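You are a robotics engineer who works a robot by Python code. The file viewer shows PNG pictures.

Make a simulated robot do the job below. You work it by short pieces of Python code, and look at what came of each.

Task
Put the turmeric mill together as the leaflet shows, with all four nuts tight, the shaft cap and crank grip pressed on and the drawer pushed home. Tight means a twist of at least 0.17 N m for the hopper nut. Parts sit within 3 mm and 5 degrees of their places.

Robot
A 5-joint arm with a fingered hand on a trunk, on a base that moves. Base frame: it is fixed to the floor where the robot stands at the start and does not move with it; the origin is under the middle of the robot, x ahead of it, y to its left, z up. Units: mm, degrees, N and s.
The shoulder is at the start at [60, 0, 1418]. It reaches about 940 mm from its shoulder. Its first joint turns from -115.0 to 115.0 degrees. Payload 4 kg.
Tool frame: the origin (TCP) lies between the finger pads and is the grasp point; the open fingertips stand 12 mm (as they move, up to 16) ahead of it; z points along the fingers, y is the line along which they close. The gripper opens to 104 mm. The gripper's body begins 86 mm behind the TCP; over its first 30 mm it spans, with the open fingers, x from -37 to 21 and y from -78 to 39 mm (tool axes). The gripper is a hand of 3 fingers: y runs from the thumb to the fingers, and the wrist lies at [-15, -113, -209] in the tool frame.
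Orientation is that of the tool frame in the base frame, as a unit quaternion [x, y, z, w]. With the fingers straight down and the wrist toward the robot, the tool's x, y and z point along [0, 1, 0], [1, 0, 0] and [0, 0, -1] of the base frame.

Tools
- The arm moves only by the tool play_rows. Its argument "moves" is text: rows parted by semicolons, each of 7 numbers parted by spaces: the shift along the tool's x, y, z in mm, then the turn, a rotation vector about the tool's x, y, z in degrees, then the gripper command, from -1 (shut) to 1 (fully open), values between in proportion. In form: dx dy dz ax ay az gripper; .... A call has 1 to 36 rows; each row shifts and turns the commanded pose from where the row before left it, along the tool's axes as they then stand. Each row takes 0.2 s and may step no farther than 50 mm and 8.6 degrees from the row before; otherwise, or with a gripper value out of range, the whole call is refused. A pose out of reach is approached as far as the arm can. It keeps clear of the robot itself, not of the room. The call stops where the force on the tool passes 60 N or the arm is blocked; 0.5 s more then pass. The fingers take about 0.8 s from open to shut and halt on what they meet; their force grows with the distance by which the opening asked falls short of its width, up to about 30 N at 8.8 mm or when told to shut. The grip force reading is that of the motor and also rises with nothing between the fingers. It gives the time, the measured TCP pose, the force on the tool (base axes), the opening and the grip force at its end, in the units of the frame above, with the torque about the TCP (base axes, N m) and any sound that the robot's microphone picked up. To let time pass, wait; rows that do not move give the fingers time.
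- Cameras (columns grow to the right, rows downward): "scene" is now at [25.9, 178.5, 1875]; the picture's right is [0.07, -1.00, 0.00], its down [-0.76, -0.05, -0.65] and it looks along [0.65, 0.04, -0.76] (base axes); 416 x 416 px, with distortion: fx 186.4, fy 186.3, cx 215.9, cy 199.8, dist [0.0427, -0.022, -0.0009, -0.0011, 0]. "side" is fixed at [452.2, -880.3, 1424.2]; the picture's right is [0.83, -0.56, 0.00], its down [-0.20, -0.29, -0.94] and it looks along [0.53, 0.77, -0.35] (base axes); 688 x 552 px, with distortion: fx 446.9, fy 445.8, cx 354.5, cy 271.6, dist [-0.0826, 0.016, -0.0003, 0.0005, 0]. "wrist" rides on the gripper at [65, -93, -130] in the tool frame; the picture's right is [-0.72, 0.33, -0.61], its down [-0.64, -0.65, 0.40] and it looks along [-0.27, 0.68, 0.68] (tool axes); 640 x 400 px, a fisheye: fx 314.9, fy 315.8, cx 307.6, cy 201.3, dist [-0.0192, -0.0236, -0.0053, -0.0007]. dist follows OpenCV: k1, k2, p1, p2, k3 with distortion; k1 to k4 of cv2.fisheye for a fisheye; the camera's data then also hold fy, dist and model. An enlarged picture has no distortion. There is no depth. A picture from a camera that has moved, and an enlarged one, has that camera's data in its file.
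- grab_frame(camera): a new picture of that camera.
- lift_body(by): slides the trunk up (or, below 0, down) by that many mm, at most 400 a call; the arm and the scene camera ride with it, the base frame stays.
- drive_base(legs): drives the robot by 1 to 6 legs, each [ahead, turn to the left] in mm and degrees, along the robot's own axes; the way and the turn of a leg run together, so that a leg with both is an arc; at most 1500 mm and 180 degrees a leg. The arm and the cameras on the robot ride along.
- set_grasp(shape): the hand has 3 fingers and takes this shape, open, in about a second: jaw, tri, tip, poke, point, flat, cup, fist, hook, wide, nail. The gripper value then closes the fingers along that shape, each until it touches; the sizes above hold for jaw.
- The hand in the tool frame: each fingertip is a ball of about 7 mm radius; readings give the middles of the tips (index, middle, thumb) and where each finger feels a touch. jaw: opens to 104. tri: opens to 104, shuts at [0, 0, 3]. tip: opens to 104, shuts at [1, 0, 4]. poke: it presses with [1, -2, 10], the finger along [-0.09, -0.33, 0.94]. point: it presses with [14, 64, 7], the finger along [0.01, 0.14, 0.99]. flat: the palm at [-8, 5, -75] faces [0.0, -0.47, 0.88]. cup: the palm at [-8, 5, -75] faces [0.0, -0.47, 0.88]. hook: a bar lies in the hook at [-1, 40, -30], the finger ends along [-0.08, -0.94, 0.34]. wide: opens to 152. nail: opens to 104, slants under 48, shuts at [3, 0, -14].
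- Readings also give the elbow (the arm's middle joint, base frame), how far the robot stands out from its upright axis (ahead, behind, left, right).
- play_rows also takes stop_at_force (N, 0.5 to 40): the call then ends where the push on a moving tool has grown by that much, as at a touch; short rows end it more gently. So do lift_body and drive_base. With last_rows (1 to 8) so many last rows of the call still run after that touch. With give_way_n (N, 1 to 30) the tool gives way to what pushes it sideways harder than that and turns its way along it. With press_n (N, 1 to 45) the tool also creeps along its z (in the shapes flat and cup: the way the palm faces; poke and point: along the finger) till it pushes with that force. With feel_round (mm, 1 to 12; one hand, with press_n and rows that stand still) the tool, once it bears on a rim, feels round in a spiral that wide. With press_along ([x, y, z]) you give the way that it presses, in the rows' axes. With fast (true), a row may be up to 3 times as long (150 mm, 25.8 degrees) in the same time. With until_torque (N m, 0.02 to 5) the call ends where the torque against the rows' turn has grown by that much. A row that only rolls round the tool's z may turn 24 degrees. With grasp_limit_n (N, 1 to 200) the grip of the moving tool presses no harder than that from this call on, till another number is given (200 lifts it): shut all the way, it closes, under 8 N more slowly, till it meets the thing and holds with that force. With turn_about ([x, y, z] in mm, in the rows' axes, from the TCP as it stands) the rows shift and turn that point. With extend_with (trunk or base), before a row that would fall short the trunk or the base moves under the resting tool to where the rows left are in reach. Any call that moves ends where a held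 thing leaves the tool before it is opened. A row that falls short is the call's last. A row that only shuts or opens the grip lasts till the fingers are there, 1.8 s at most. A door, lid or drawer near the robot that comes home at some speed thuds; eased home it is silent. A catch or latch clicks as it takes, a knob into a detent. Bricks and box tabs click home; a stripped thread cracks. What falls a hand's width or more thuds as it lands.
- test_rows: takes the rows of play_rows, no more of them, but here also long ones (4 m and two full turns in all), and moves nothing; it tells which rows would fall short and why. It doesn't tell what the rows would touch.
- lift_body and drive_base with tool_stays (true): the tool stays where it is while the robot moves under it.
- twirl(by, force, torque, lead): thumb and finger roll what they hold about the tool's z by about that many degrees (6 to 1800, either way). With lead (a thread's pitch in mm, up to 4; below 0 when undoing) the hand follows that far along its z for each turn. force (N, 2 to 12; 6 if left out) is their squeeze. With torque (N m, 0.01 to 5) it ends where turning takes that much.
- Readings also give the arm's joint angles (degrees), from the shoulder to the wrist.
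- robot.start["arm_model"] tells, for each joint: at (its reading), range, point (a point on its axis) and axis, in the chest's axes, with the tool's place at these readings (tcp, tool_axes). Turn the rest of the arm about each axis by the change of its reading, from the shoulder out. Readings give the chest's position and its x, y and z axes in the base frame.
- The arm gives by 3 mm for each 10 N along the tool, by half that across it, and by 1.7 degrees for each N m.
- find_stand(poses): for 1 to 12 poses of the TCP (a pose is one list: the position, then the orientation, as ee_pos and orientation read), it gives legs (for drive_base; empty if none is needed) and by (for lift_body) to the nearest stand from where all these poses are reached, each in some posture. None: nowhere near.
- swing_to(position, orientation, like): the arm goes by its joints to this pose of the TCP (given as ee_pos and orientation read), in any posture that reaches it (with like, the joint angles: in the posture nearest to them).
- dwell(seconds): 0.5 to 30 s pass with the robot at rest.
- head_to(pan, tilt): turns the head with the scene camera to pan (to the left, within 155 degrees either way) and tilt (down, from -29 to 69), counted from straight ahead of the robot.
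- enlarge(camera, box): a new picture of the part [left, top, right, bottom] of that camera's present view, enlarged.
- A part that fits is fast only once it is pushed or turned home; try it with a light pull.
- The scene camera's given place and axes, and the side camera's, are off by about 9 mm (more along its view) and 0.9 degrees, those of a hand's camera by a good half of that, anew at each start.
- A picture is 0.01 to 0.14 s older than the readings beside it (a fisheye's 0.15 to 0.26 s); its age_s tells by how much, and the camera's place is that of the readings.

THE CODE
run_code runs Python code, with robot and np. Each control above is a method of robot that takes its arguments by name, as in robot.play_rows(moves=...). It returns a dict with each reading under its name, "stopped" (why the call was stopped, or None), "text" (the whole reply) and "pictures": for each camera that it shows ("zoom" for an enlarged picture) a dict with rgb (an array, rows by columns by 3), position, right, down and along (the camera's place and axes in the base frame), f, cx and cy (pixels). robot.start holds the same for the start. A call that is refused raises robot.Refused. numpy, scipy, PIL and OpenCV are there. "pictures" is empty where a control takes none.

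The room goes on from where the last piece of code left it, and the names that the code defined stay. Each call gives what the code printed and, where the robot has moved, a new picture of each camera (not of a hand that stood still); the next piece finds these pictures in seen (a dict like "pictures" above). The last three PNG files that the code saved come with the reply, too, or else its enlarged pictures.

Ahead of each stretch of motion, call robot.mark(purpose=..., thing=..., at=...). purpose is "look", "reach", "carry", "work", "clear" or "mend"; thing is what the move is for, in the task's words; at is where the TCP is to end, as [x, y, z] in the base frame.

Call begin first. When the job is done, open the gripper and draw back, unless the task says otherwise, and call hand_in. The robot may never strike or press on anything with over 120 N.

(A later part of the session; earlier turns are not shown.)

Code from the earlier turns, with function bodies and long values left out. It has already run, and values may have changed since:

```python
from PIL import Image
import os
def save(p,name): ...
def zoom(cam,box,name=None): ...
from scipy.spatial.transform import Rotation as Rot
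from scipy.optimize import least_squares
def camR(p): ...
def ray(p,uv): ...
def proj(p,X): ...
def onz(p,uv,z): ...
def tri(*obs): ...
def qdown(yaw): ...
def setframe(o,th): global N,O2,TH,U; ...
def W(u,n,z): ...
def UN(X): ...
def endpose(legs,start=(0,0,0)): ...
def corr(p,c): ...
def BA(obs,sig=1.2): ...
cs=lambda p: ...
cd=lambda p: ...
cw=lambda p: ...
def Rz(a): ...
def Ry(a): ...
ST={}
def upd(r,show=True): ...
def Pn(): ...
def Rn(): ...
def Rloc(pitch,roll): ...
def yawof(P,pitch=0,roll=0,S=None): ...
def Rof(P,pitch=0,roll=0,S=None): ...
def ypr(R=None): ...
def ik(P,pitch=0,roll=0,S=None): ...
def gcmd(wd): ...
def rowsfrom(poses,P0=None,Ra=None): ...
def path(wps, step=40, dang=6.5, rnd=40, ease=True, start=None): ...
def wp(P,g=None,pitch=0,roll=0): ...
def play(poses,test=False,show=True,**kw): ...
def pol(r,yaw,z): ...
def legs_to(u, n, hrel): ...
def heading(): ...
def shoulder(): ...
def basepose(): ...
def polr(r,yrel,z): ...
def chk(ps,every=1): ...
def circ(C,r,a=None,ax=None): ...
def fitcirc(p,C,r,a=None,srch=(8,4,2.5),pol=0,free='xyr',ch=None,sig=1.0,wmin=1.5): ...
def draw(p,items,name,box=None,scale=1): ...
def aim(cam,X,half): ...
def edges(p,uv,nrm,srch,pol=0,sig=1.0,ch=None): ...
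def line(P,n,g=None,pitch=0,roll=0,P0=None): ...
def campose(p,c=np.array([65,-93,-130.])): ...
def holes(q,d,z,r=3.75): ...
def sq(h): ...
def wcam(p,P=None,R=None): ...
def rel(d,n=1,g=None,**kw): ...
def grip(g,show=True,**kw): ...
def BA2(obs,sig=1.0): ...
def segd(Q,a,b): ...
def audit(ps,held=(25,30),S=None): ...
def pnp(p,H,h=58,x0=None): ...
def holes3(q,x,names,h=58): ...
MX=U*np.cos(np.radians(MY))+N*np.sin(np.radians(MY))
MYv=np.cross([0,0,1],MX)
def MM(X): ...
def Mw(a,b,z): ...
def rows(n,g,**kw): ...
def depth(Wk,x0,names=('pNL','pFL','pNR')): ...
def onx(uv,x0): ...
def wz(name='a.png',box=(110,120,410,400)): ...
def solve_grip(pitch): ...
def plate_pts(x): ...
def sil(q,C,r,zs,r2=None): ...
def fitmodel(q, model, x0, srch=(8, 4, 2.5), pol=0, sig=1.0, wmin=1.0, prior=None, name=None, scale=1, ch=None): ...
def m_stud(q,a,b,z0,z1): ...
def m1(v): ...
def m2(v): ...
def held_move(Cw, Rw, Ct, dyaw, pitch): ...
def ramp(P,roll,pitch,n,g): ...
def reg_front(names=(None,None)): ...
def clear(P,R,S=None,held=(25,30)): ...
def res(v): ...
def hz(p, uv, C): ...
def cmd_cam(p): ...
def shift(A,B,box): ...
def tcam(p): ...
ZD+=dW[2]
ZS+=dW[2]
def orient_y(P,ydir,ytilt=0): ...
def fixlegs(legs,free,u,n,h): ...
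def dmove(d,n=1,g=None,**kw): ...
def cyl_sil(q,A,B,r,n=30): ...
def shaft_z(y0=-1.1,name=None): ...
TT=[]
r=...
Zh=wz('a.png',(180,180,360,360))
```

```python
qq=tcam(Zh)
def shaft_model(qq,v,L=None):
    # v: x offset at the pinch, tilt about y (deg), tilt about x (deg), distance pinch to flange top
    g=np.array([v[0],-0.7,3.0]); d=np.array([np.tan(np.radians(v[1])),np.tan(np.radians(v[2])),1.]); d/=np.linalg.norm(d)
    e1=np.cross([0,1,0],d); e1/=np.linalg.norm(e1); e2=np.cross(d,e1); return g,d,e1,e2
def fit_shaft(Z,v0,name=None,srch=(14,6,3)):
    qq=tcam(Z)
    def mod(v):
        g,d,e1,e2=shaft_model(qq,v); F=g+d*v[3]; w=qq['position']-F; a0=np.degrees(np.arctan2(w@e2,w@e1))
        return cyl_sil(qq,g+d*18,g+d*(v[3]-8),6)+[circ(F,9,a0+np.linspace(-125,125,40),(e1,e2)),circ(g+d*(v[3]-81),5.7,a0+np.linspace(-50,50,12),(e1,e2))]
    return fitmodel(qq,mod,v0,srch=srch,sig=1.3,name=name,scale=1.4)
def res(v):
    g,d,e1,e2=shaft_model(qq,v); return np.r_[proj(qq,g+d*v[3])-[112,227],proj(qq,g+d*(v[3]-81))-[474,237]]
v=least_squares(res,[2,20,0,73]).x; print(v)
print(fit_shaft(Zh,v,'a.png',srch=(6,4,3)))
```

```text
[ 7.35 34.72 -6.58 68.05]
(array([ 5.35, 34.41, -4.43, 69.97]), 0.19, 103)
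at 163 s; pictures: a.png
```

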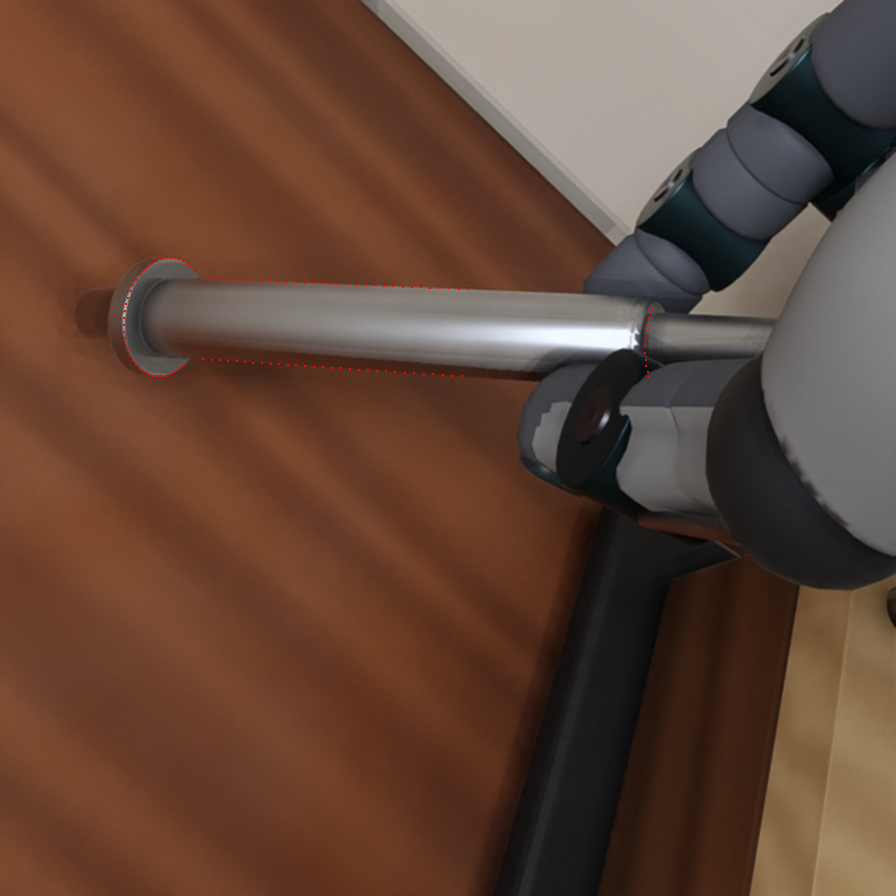

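```python
VS=fit_shaft(Zh,v,None,srch=(6,4,3))[0]
def upright(dt,x0=(0,0)):
    s=least_squares(lambda w:(Rloc(w[0],w[1])@dt)[:2]*100,x0); return s.x
def slow(P,pitch,roll,step=8,dang=2.5,g=None):
    R=Rof(P,pitch,roll); n=max(1,int(np.ceil(max(np.linalg.norm(P-Pn())/step,np.degrees(Rot.from_matrix(Rn().T@R).magnitude())/dang))))
    n=min(36,n+2); f=np.ones(n); f[0]=f[-1]=.4; f=np.cumsum(f)/f.sum(); P0=Pn(); y=ypr(); out=[]
    for k in f:
        Q=P0+(P-P0)*k; out.append((Q,Rof(Q,y[1]+(pitch-y[1])*k,y[2]+(roll-y[2])*k),ST['g'] if g is None else g))
    return out
g_,d_,e1,e2=shaft_model(qq,VS); PR=upright(d_,(5,-50)); print(PR)
robot.mark(purpose='carry',thing='shaft',at=list(Mw(0,0,1060)))
ps=slow(Pn()+[0,0,35]+10*U,*PR,dang=3); audit(ps,(90,14))
r=play(ps); print(r['fingertips'],r.get('touch'))
Zh2=wz(None,(180,180,360,360)); print(fit_shaft(Zh2,VS,'a.png',srch=(10,5,3)))
```

```text
[ 14.74 -45.91]
rows 19 leaflet gap 52 wrist at [ 513.11  513.78 1053.  ] D 594..633 wall 22
t167 P [1121.5  116.5 1053.6] UN [ 513.53  512.8  1053.6 ] ypr [ 48.01  14.69 -45.58] F [ 0.1  0.1 -1.1] w 7.6 g 6.0 stop None
[[1.2, 10.4, 4.1], [-7.9, -1.7, -59.0], [0.8, -12.8, 2.8]] [[1.5, 5.6, 3.0], None, [2.2, -5.7, 1.7]]
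(array([ 5.79, 35.67, -2.16, 69.97]), 0.13, 79)
at 167 s; pictures: scene, wrist, side, a.png
```

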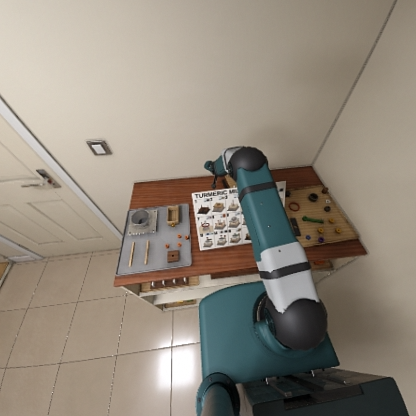

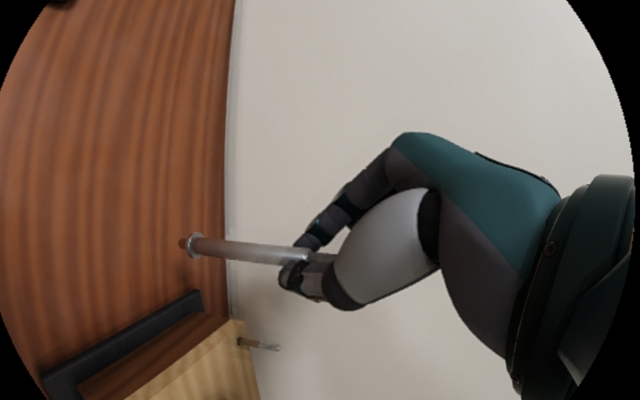

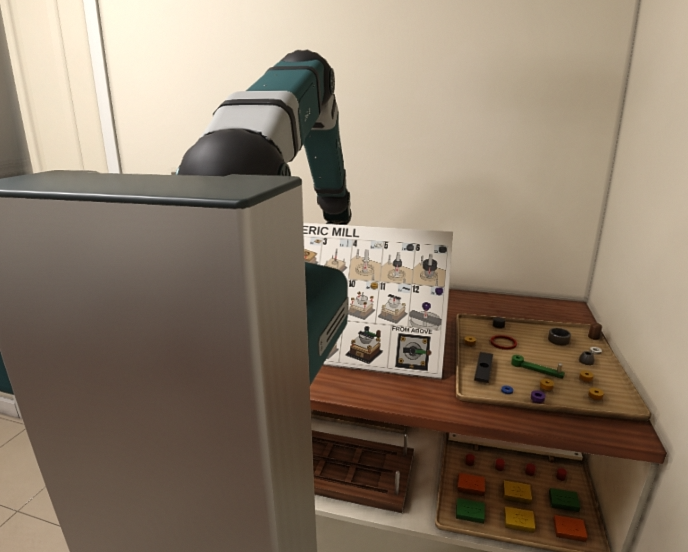

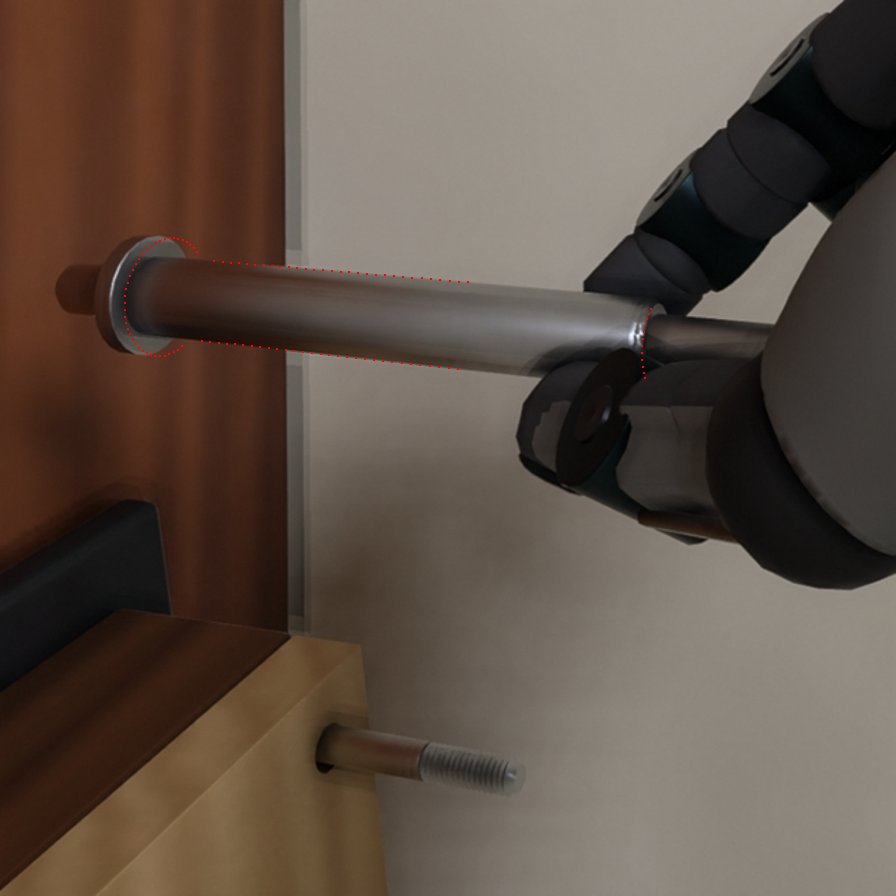

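```python
def init_shaft(Z,fl,v0):
    qq=tcam(Z)
    def res(w):
        g,d,e1,e2=shaft_model(qq,[v0[0],w[0],w[1],v0[3]]); return proj(qq,g+d*v0[3])-fl
    w=least_squares(res,v0[1:3]).x; return np.array([v0[0],w[0],w[1],v0[3]])
VS2,e,k=fit_shaft(Zh2,init_shaft(Zh2,[110,209],VS),None,srch=(6,4,3)); print(VS2,e,k)
g_,d_,e1,e2=shaft_model(qq,VS2); PR=upright(d_,(14,-46)); print(PR)
tip_t=g_+d_*(VS2[3]+16)
def tcp_for(pt_t,X,pitch,roll):
    P=np.array(X,float)
    for _ in range(4): P=np.array(X)-Rof(P,pitch,roll)@pt_t
    return P
P1=tcp_for(tip_t,Mw(-110,25,1006),*PR); P2=tcp_for(tip_t,Mw(0,0,1004),*PR); print(UN(P1),UN(P2))
ps=path([wp(np.r_[Pn()[:2],P1[2]],pitch=PR[0],roll=PR[1]),wp(P2,pitch=PR[0],roll=PR[1])],step=7.5,rnd=25)
if audit(ps,(90,14)):
    r=play(ps); print(r['fingertips'],r.get('touch'))
    Zh3=wz('a.png',(150,180,330,360)); Zp=wz('b.png',(150,215,230,295))
```

```text
[ 5.69 37.72 -4.05 70.58] 0.36 108
[ 16.34 -49.6 ]
[ 542.71  498.61 1098.46] [ 655.67  492.64 1096.46]
rows 26 leaflet gap 46 cam at [ 655.67  492.64 1096.46] D 561..592 wall 52
t173 P [1199.9   -4.  1095.9] UN [ 655.88  492.78 1095.9 ] ypr [ 37.2   16.15 -49.64] F [-0.1 -0.1 -1.7] w 8.6 g 5.8 stop None
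[[1.2, 10.4, 4.1], [-7.9, -1.7, -59.0], [0.4, -11.3, 2.4]] [[1.9, 5.1, 2.5], None, [1.9, -5.1, 1.8]]
at 173 s; pictures: scene, wrist, side, a.png, b.png
```

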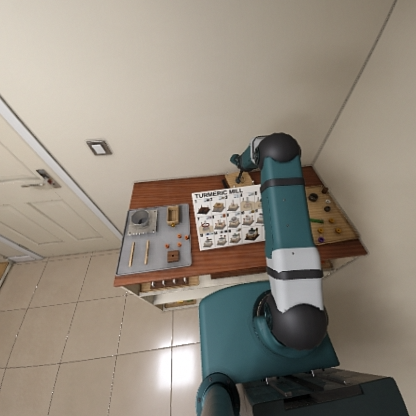

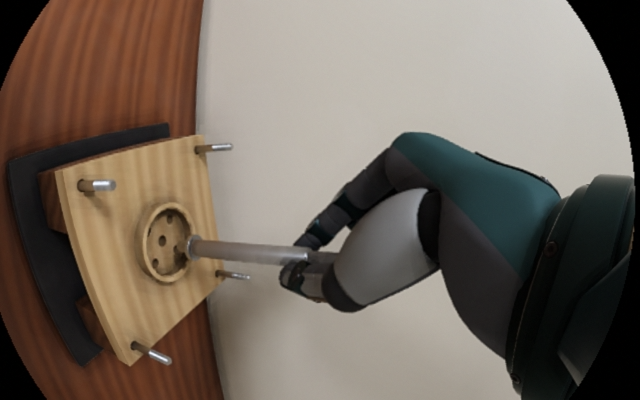

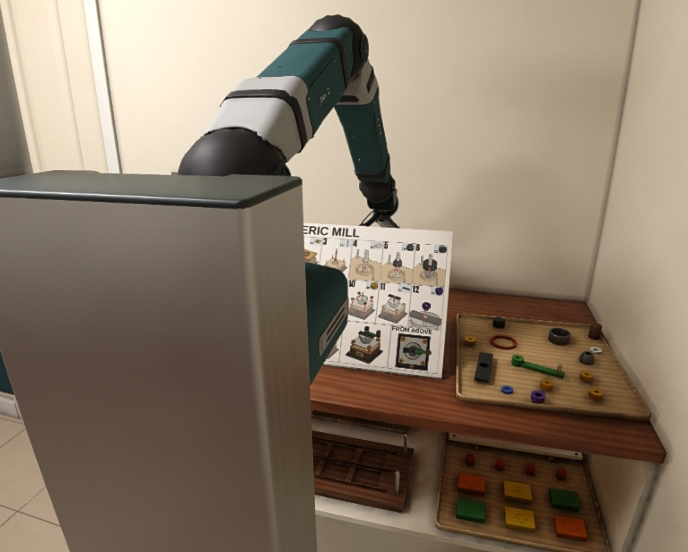

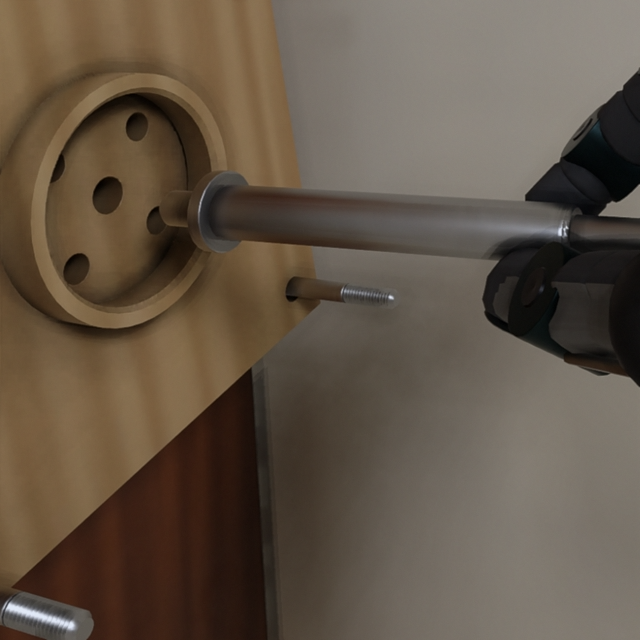

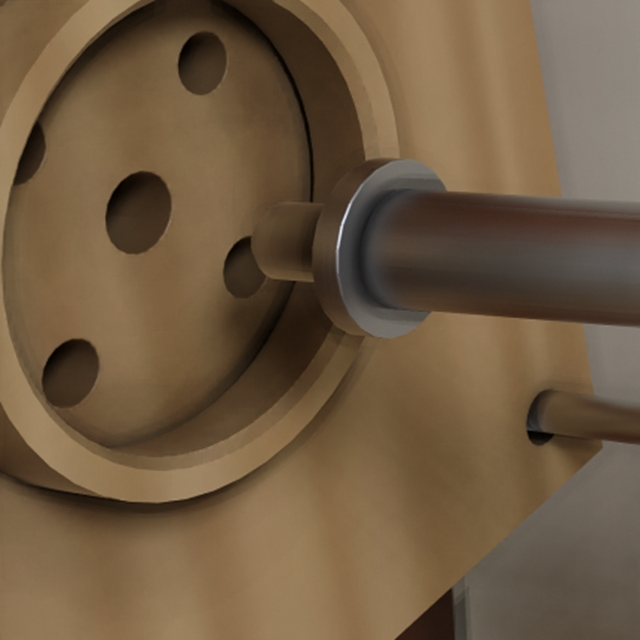

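```python
def studs_fix(names=('FL','BL','BR','FR'),guess=(0,0,0),show=None):
    # offset of the base as this picture sees it, from the flat tops of the studs
    ab=dict(FL=(-58,-58),BL=(-58,58),FR=(58,-58),BR=(58,58)); q0=wcam(robot.grab_frame(camera='wrist')['pictures']['wrist']); Q={}
    for n in names:
        c=proj(q0,Mw(ab[n][0]+guess[0],ab[n][1]+guess[1],ZS-5+guess[2])); c=np.clip(c,27,[613,373]); Q[n]=wcam(wz(None,(c[0]-27,c[1]-27,c[0]+27,c[1]+27)))
    return Q,ab
Q,ab=studs_fix()
ims=[]
for n,qq_ in Q.items():
    c=proj(qq_,Mw(*ab[n],ZS)).round().astype(int); draw(qq_,[circ(Mw(*ab[n],ZS),2,np.arange(0,360,20))],'t.png',box=(c[0]-80,c[1]-80,c[0]+80,c[1]+80),scale=2.5); ims.append(Image.open('t.png').copy()); print(n,c)
im=Image.new('RGB',(800,800)); [im.paste(a,((i%2)*400,(i//2)*400)) for i,a in enumerate(ims)]; im.save('a.png'); os.remove('t.png')
qp=wcam(Zp)
for z in (ZD-1,ZD,ZD+1):
    x,e,k=fitcirc(qp,onz(qp,(139,213),z),4.4,pol=1,srch=(6,3,2),sig=1.5); x2,e2,k2=fitcirc(qp,x[:3]+[0,0,10],29.2,a=np.r_[np.arange(-100,0,3),np.arange(70,130,3)],srch=(10,4,2)); print(z,MM(x[:3]),x[3],MM(x2[:3]),x2[3],e2)
F0=Pn()+Rn()@(g_+d_*VS2[3]); dw=Rn()@d_; print('model flange',MM(F0),dw)
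w=qp['position']-F0; a0=np.degrees(np.arctan2(w@N,w@U))
x,e,k=fitcirc(qp,onz(qp,(396,249),F0[2]),9,a=a0+np.linspace(-125,125,70),srch=(8,4,2),free='xyz',sig=1.3); print('flange by size',MM(x[:3]),e,k)
draw(qp,[circ(x[:3],9),circ(x[:3]-[0,0,3],9),circ(x[:3]-[0,0,15],4),circ(x[:3]-[0,0,16],3)],'b.png',scale=1.4)
```

```text
FL [410 331]
BL [373 327]
BR [368 315]
FR [404 294]
985.2 [  0.57  -1.03 985.2 ] 4.397653698692374 [  0.7  -0.9 995.2] 28.930531345791884 0.11597722936945364
986.2 [  0.09  -1.89 986.2 ] 4.372042092050891 [  0.19  -1.82 996.2 ] 28.75162178116603 0.11597921137678632
987.2 [ -0.4   -2.76 987.2 ] 4.346430499224332 [ -0.33  -2.74 997.2 ] 28.572713242889414 0.11598605454168348
model flange [   0.23   -0.18 1019.45] [-0. -0. -1.]
flange by size [   3.19    2.17 1015.89] 0.2974371737909386 55
at 173 s; pictures: a.png, b.png
```

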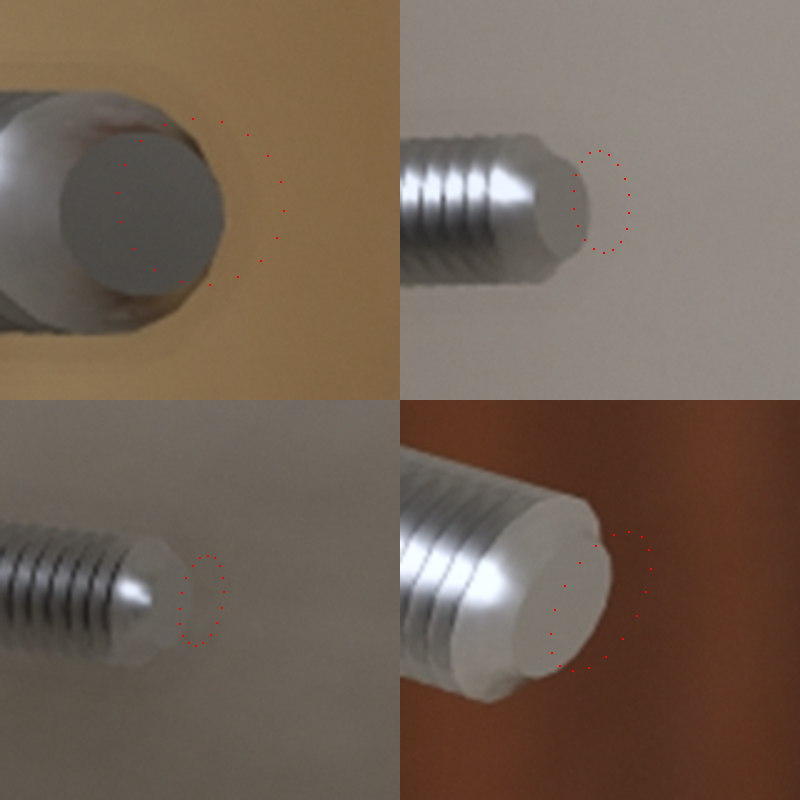

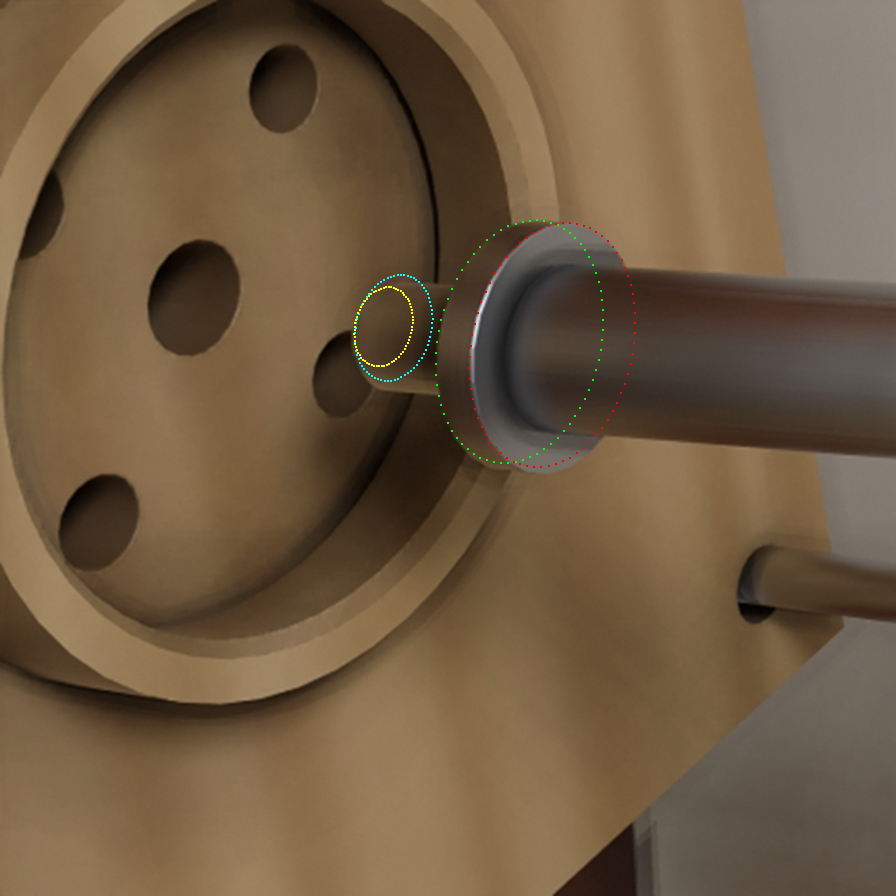

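```python
px=dict(FL=(386.3,336.1),BL=(357.3,329.3),BR=(354.7,314.9),FR=(387.9,297.9))
def res(v):
    R=Rot.from_rotvec(np.radians(v[3:])).as_matrix() if len(v)>4 else Rz(v[3])
    return np.concatenate([proj(Q[n],Mw(v[0],v[1],ZS+v[2])+R@(ab[n][0]*MX+ab[n][1]*MYv))-px[n] for n in px])
s=least_squares(res,[0,0,0,0]); print(s.x,s.fun); s6=least_squares(res,[0,0,0,0,0,0]); print(s6.x,s6.fun)
zd=ZD+s.x[2]; Hh=onz(qp,proj(qp,fitcirc(qp,onz(qp,(139,213),zd),4.4,pol=1,srch=(6,3,2),sig=1.5)[0][:3]),zd); print('hole',MM(Hh))
qh=wcam(Zh3)
def shaft_w(v):
    F=v[:3]; d=np.array([np.radians(v[3]),np.radians(v[4]),-1.]); d/=np.linalg.norm(d); e1=np.cross(N,d); e1/=np.linalg.norm(e1); e2=np.cross(d,e1); return F,d,e1,e2
def mod1(v):
    F,d,e1,e2=shaft_w(v); w=qp['position']-F; a0=np.degrees(np.arctan2(w@e2,w@e1))
    return [circ(F,9,a0+np.linspace(-55,55,20),(e1,e2)),circ(F,9,a0+np.linspace(90,128,14),(e1,e2)),circ(F,9,a0-np.linspace(90,128,14),(e1,e2)),circ(F+3*d,9,a0+np.linspace(-80,80,25),(e1,e2))]+cyl_sil(qp,F-8*d,F-19*d,6,20)+cyl_sil(qp,F+10.5*d,F+14*d,4,8)
f0=onz(qp,(396,248.5),1019.0)
v1,e,k=fitmodel(qp,mod1,np.r_[f0,0,0],srch=(7,4,2.5),sig=1.2,prior=[50,50,50,1,1],name='a.png',scale=1.4); print(MM(v1[:3]),v1[3:],e,k)
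def mod2(v):
    F,d,e1,e2=shaft_w(v); w=qh['position']-F; a0=np.degrees(np.arctan2(w@e2,w@e1))
    return [circ(F,9,a0+np.linspace(90,128,10),(e1,e2)),circ(F,9,a0-np.linspace(90,128,10),(e1,e2)),circ(F+3*d,9,a0+np.linspace(-80,80,25),(e1,e2))]+cyl_sil(qh,F-8*d,F-55*d,6,40)
v2,e,k=fitmodel(qh,mod2,v1,srch=(7,4,2.5),sig=1.0,prior=[50,50,50,5,5],name='b.png',scale=1.4); print(MM(v2[:3]),v2[3:],e,k)
for v in (v1,v2):
    F,d,e1,e2=shaft_w(v); print('tip',MM(F+16*d),'pinch in tool',Rn().T@(F-70.5*d-Pn()))
```

```text
[ 0.13 -0.52 -1.37  0.07] [-0.69  0.54  0.88 -0.16  1.04  0.96 -0.54 -1.3 ]
[ 0.08 -0.62 -1.3  -0.08  0.1   0.08] [ 0.02  0.18 -0.06 -0.64 -0.07  0.82  0.06 -0.31]
hole [  0.75  -0.71 984.83]
[   1.77   -0.76 1018.76] [ 0.69 -1.45] 0.38 126
[   2.05   -0.22 1018.18] [ 0.46 -1.61] 0.07 123
tip [   2.17   -0.95 1002.76] pinch in tool [ 6.35 -0.61  3.5 ]
tip [   2.43   -0.48 1002.18] pinch in tool [6.17 0.01 4.42]
at 173 s; pictures: a.png, b.png
```

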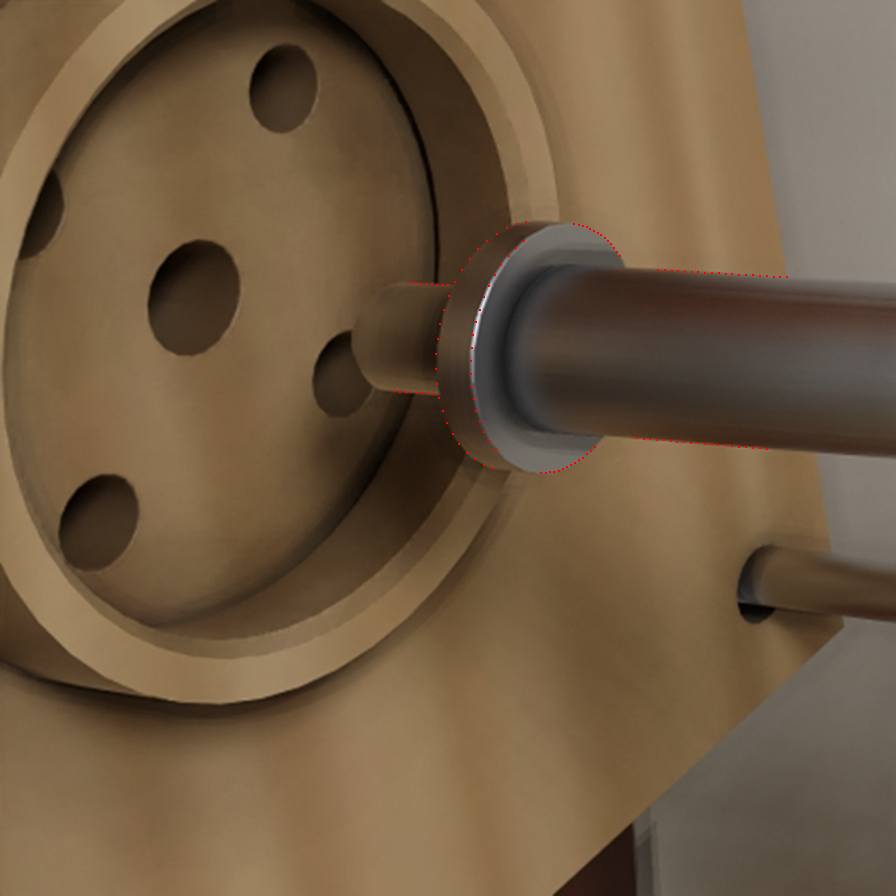

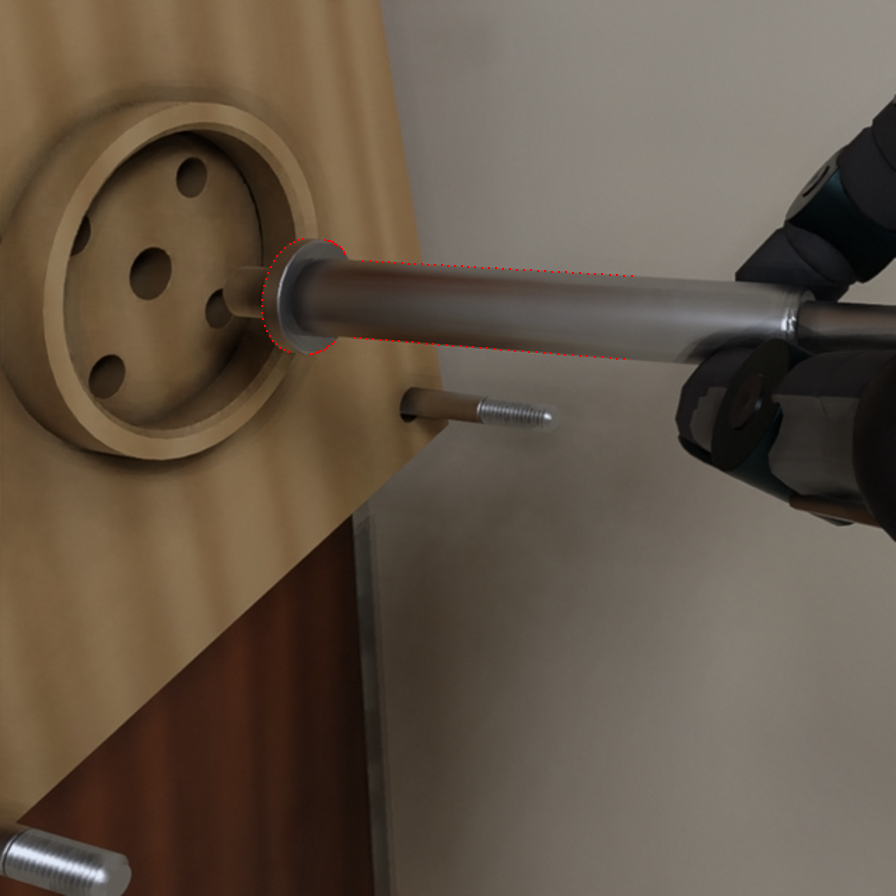

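```python
F_t=Rn().T@((v1[:3]+v2[:3])/2-Pn()); vt=(v1[3:]+v2[3:])/2
r=dmove(-1.5*MX+[0,0,-15.5],5)
def pin_check(name='a.png'):
    global qp
    Z=wz(name,(150,205,230,285)); qp=wcam(Z)
    v,e,k=fitmodel(qp,mod1,np.r_[Pn()+Rn()@F_t,vt],srch=(7,4,2.5),sig=1.2,prior=[.5,.5,.5,.3,.3]); F,d,e1,e2=shaft_w(v); tip=F+16*d
    print('fit',e,k,'tip',MM(tip))
    # the base by the collar's rim and the small holes
    def modc(w):
        C=Mw(w[0],w[1],w[2]); return [circ(C+[0,0,10],29.05,np.r_[np.arange(-115,-5,3)]),circ(C+[0,0,10],29.05,np.arange(110,170,3))]+[circ(C+R_H*(sx*MX+sy*MYv),3.5,np.arange(0,360,15)) for sx,sy in ((1,-1),(-1,1))]
    w,e,k=fitmodel(qp,modc,np.array([.75,-.7,984.8]),srch=(14,6,3),sig=1.3); print('hole',w,e,k,'tip-hole',MM(tip)-w)
    draw(qp,[np.vstack(modc(w)),circ(Mw(*w),4.35),circ(np.r_[tip[:2],w[2]],4),circ(tip,3)],name,scale=1.4)
    return MM(tip)-w
qp0=qp; hs=[onz(qp0,uv,984.83) for uv in ((202,63),(71,373))]; print([MM(h)-MM(Hh) for h in hs]); R_H=np.mean([np.abs((MM(h)-MM(Hh))[:2]).mean() for h in hs])
dd=pin_check()
```

```text
t174 P [1198.9   -2.5 1081.2] UN [ 654.1   493.01 1081.2 ] ypr [ 37.24  16.3  -49.65] F [ 0.6 -0.7  0. ] w 8.6 g 6.3 stop None
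tips [[1.2, 10.4, 4.1], [-7.9, -1.7, -59.0], [0.4, -11.3, 2.4]] touch [[1.7, 5.4, 3.3], None, [1.8, -5.4, 1.9]]
[array([-12.45,  12.52,  -0.  ]), array([ 12.55, -12.47,  -0.  ])]
fit 0.29 119 tip [  1.23  -0.03 988.02]
hole [  4.93   6.72 978.04] 0.85 57 tip-hole [-3.7  -6.75  9.97]
at 174 s; pictures: scene, wrist, side, a.png
```

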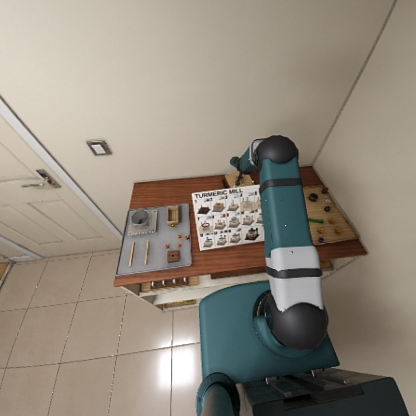

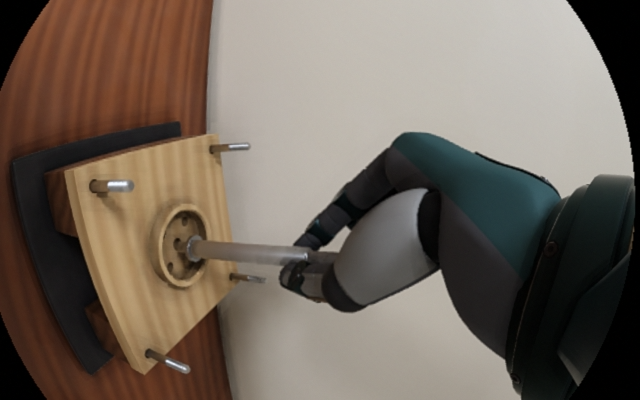

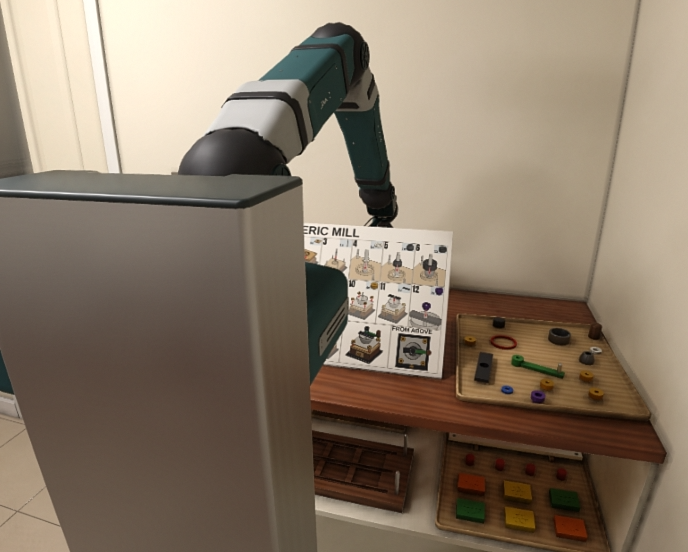

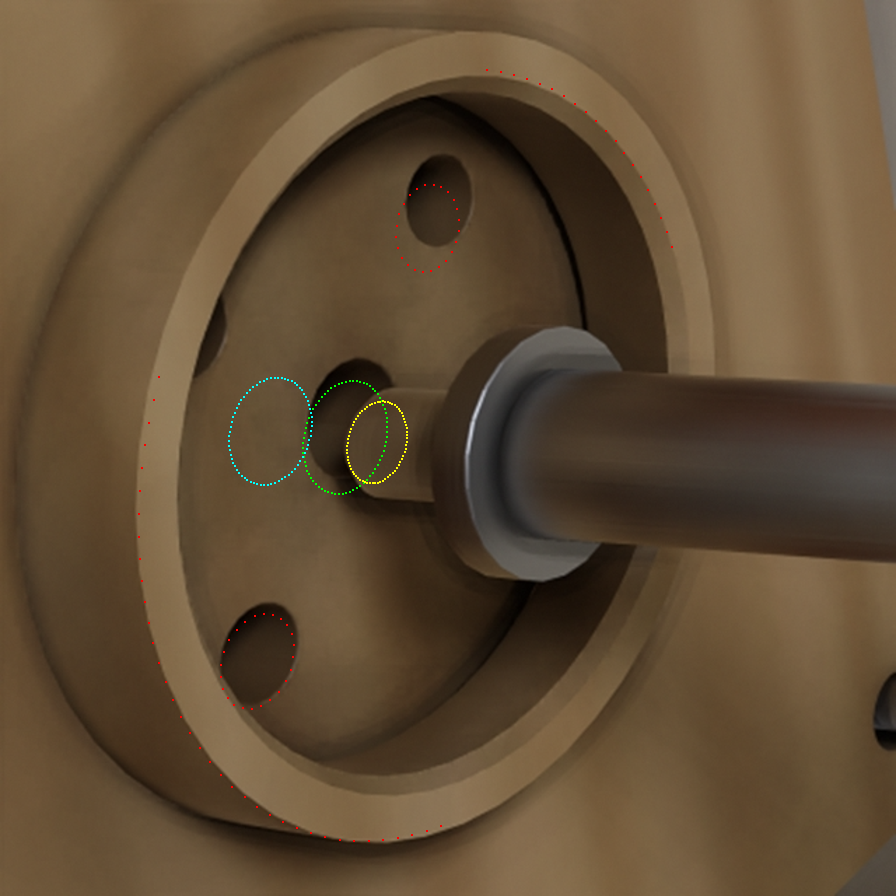

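```python
R_H=12.5
def modc(w):
    C=Mw(w[0],w[1],w[2]); return [circ(C+[0,0,10],29.05,np.r_[np.arange(-115,-5,3)]),circ(C+[0,0,10],29.05,np.arange(110,170,3))]+[circ(C+R_H*(sx*MX+sy*MYv),3.5,np.arange(0,360,15)) for sx,sy in ((1,-1),(-1,1))]
def pin_check(name='a.png',new=True,w0=None):
    global qp
    if new: Z=wz(name,(150,205,230,285)); qp=wcam(Z)
    v,e,k=fitmodel(qp,mod1,np.r_[Pn()+Rn()@F_t,vt],srch=(7,4,2.5),sig=1.2,prior=[.5,.5,.5,.3,.3]); F,d,e1,e2=shaft_w(v); tip=F+16*d
    best=None
    for dx in (-2,-1,0,1,2):
        for dy in (-1.5,0,1.5):
            w,e,k=fitmodel(qp,modc,np.array([.75+dx,-.7+dy,984.8]),srch=(7,4,3),sig=1.3,prior=[5,5,2])
            if best is None or k/(e+.2)>best[2]/(best[1]+.2): best=(w,e,k)
    w,e,k=best; print('hole',w,e,k,'tip-hole',MM(tip)-w)
    draw(qp,[np.vstack(modc(w)),circ(Mw(*w),4.35),circ(np.r_[tip[:2],w[2]],4),circ(tip,3)],name,scale=1.4)
    return MM(tip)-w
dd=pin_check(new=False); print(ST['joint angles'])
```

```text
hole [ -0.44   0.14 986.04] 0.26 104 tip-hole [ 1.67 -0.16  1.98]
[3.9, 56.8, 0.0, 84.6, 0.0, -14.7, -49.6]
at 174 s; pictures: a.png
```

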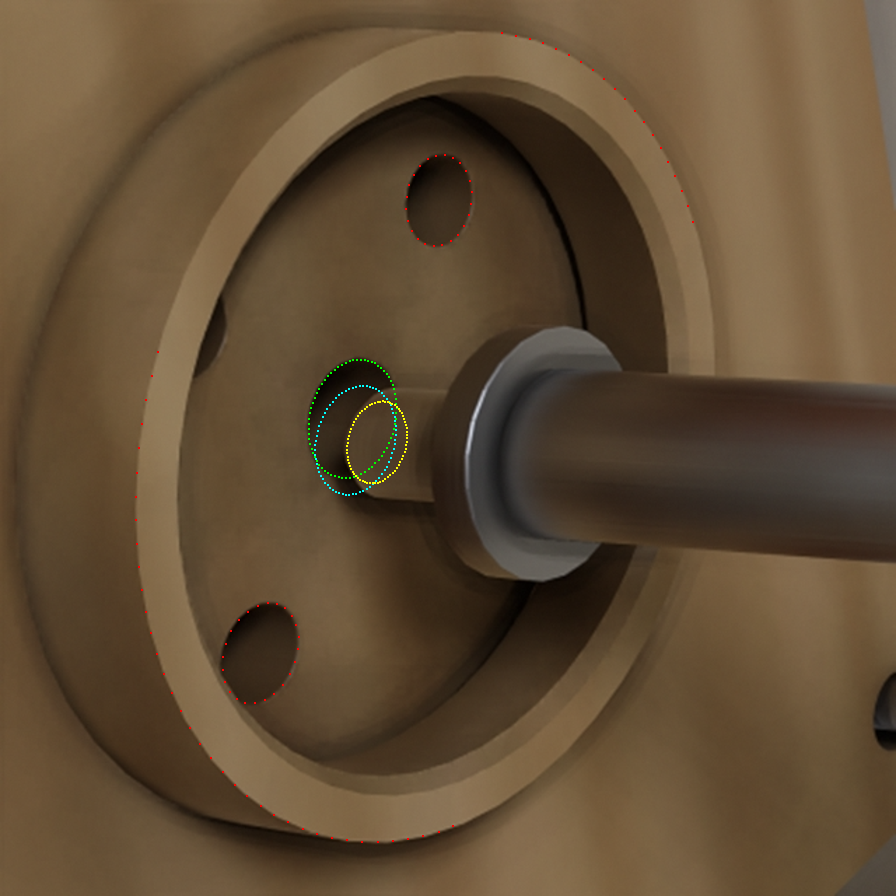

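```python
r=dmove(-1.7*MX+.15*MYv,2); dd=pin_check(); print(ST['joint angles'])
```

```text
t175 P [1199.    -2.3 1082.9] UN [ 654.01  493.21 1082.9 ] ypr [ 37.24  16.3  -49.65] F [-1.2  0.5 -1.3] w 8.6 g 6.2 stop None
tips [[1.2, 10.4, 4.1], [-7.9, -1.7, -59.0], [0.4, -11.3, 2.4]] touch [[2.5, 5.5, 2.9], None, [1.5, -5.6, 2.3]]
hole [  0.03   0.53 987.04] 0.24 81 tip-hole [ 0.52 -0.45  2.65]
[3.9, 56.8, 0.0, 84.5, 0.0, -14.6, -49.6]
at 175 s; pictures: scene, wrist, side, a.png
```

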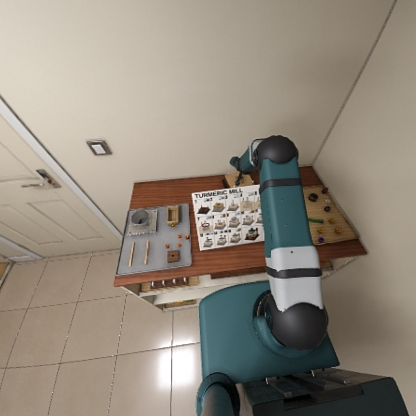

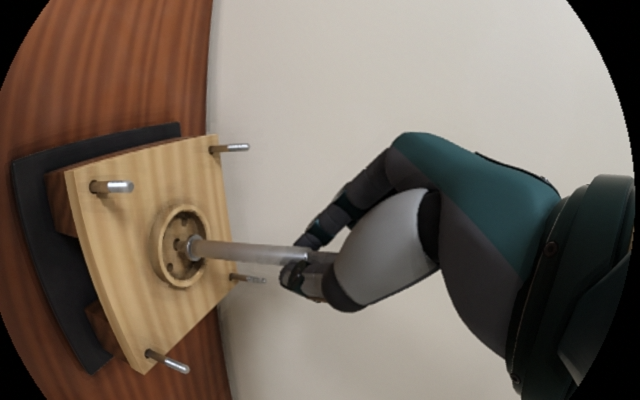

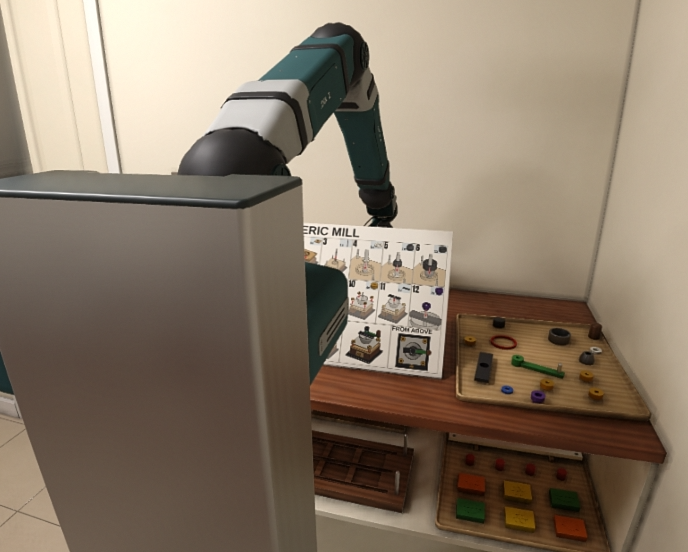

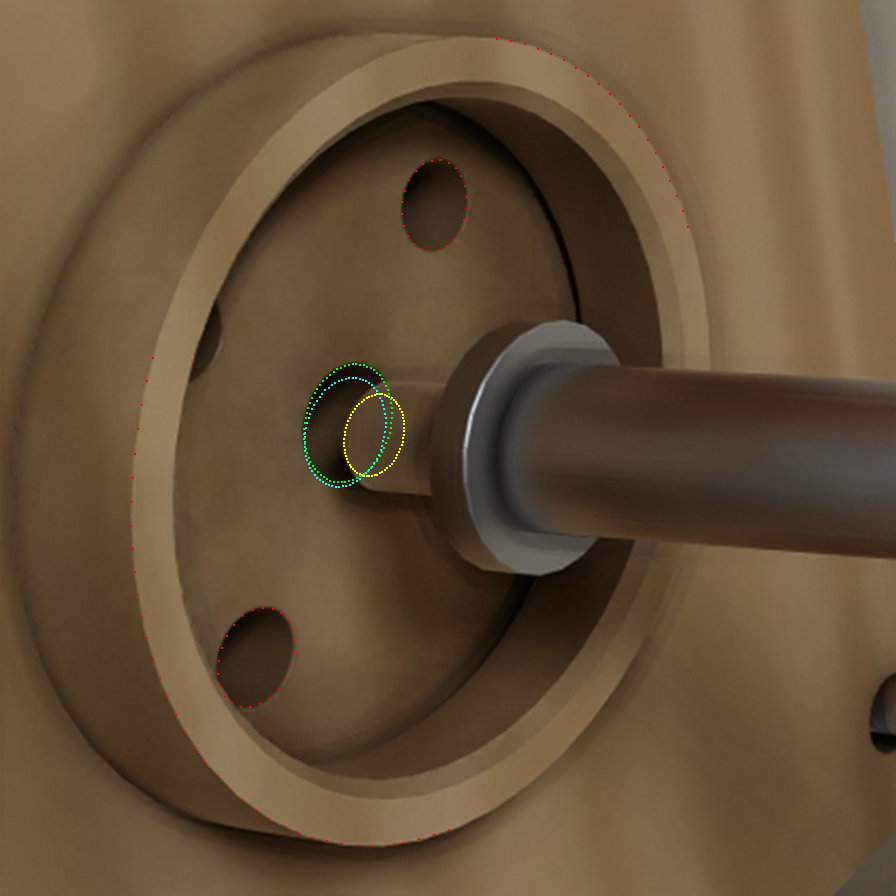

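```python
r=dmove(-.4*MX+.3*MYv+[0,0,-8],7,stop_at_force=2.5); dd=pin_check()
```

```text
t177 P [1197.6   -1.  1077.7] UN [ 652.11  493.01 1077.7 ] ypr [ 37.42  16.35 -49.59] F [ 0.4 -0.3  0.7] w 9.0 g 6.0 stop stopped in row 6: the force on the tool changed by as much as was asked; the commanded pose now lies on the row's line, as far along as the tool got
tips [[1.2, 10.4, 4.1], [-7.9, -1.7, -59.0], [0.4, -11.3, 2.4]] touch [[1.4, 5.6, 2.9], None, [0.5, -5.0, 2.2]]
hole [ -0.1   -0.21 986.21] 0.23 104 tip-hole [-1.65 -0.05 -0.65]
at 177 s; pictures: scene, wrist, side, a.png
```

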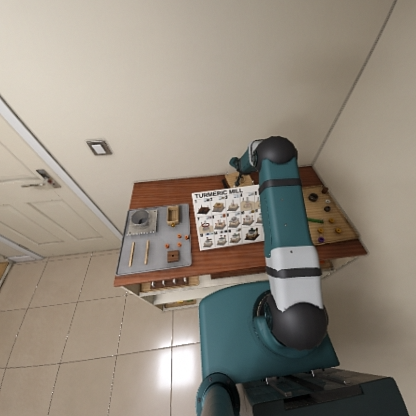

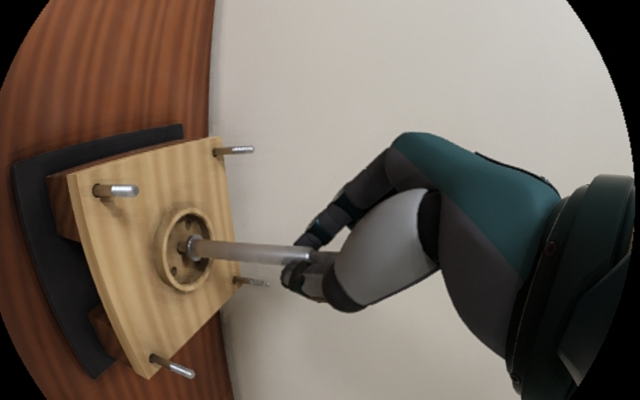

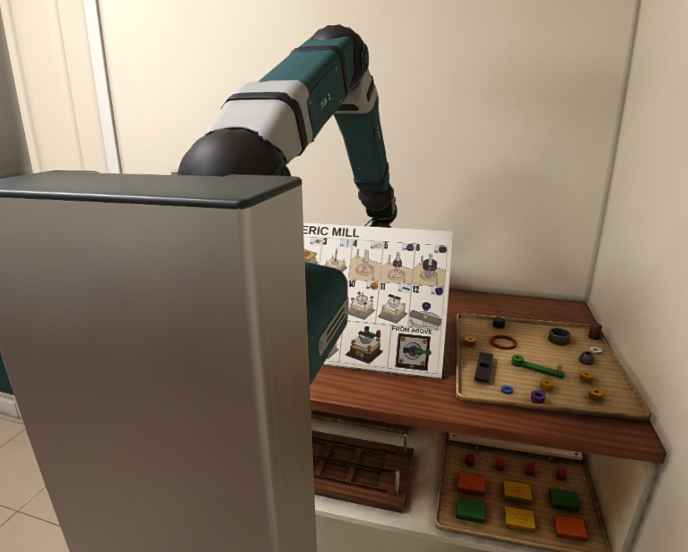

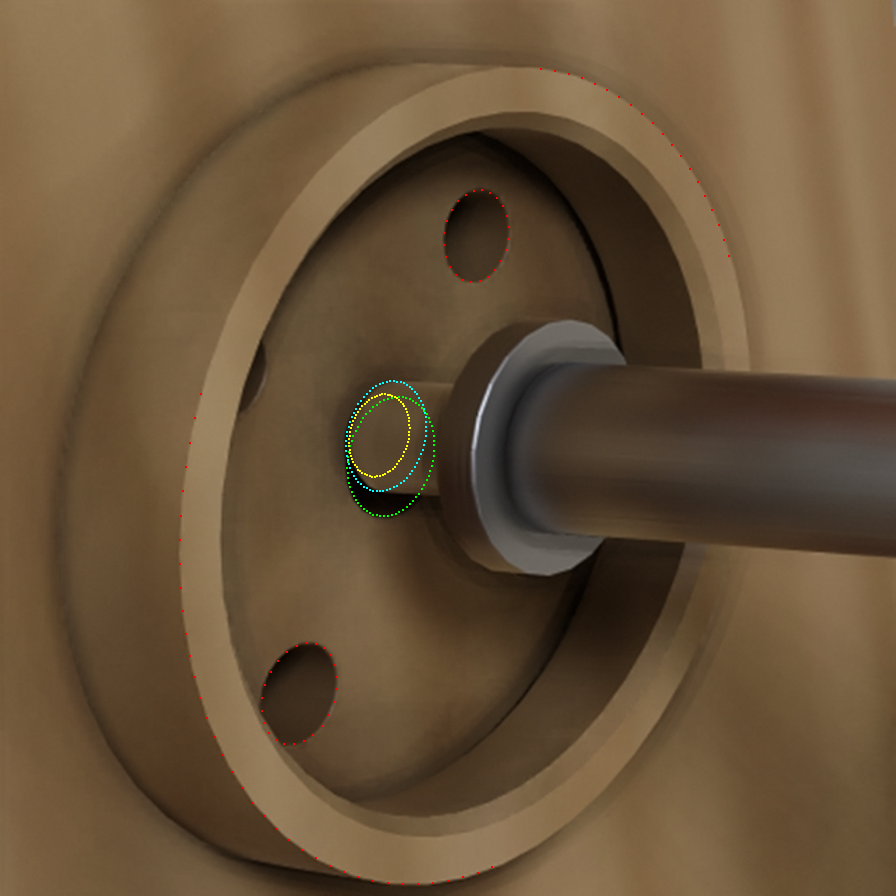

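```python
r=dmove(1.7*MX+[0,0,.3],1); r=rows(8,-1); dd=pin_check()
```

```text
t177 P [1199.1   -1.6 1078. ] UN [ 653.55  493.75 1078.  ] ypr [ 37.29  16.12 -49.68] F [ 0.1 -0.5 -0.7] w 9.0 g 5.9 stop None
tips [[1.2, 10.4, 4.1], [-7.9, -1.7, -59.0], [0.4, -11.3, 2.4]] touch [[2.1, 4.2, 3.3], None, [0.4, -5.5, 1.7]]
t179 P [1199.1   -1.5 1077.6] UN [ 653.47  493.81 1077.6 ] ypr [ 37.3   16.22 -49.55] F [ 0.   0.  -0.6] w 9.4 g 6.7 stop None
tips [[1.2, 10.4, 4.1], [-7.9, -1.7, -59.0], [0.4, -11.3, 2.4]] touch [[2.2, 4.6, 2.5], None, [2.3, -4.6, 1.9]]
hole [ -0.58   0.78 986.07] 0.29 103 tip-hole [ 0.62  0.37 -1.15]
at 179 s; pictures: scene, wrist, side, a.png
```

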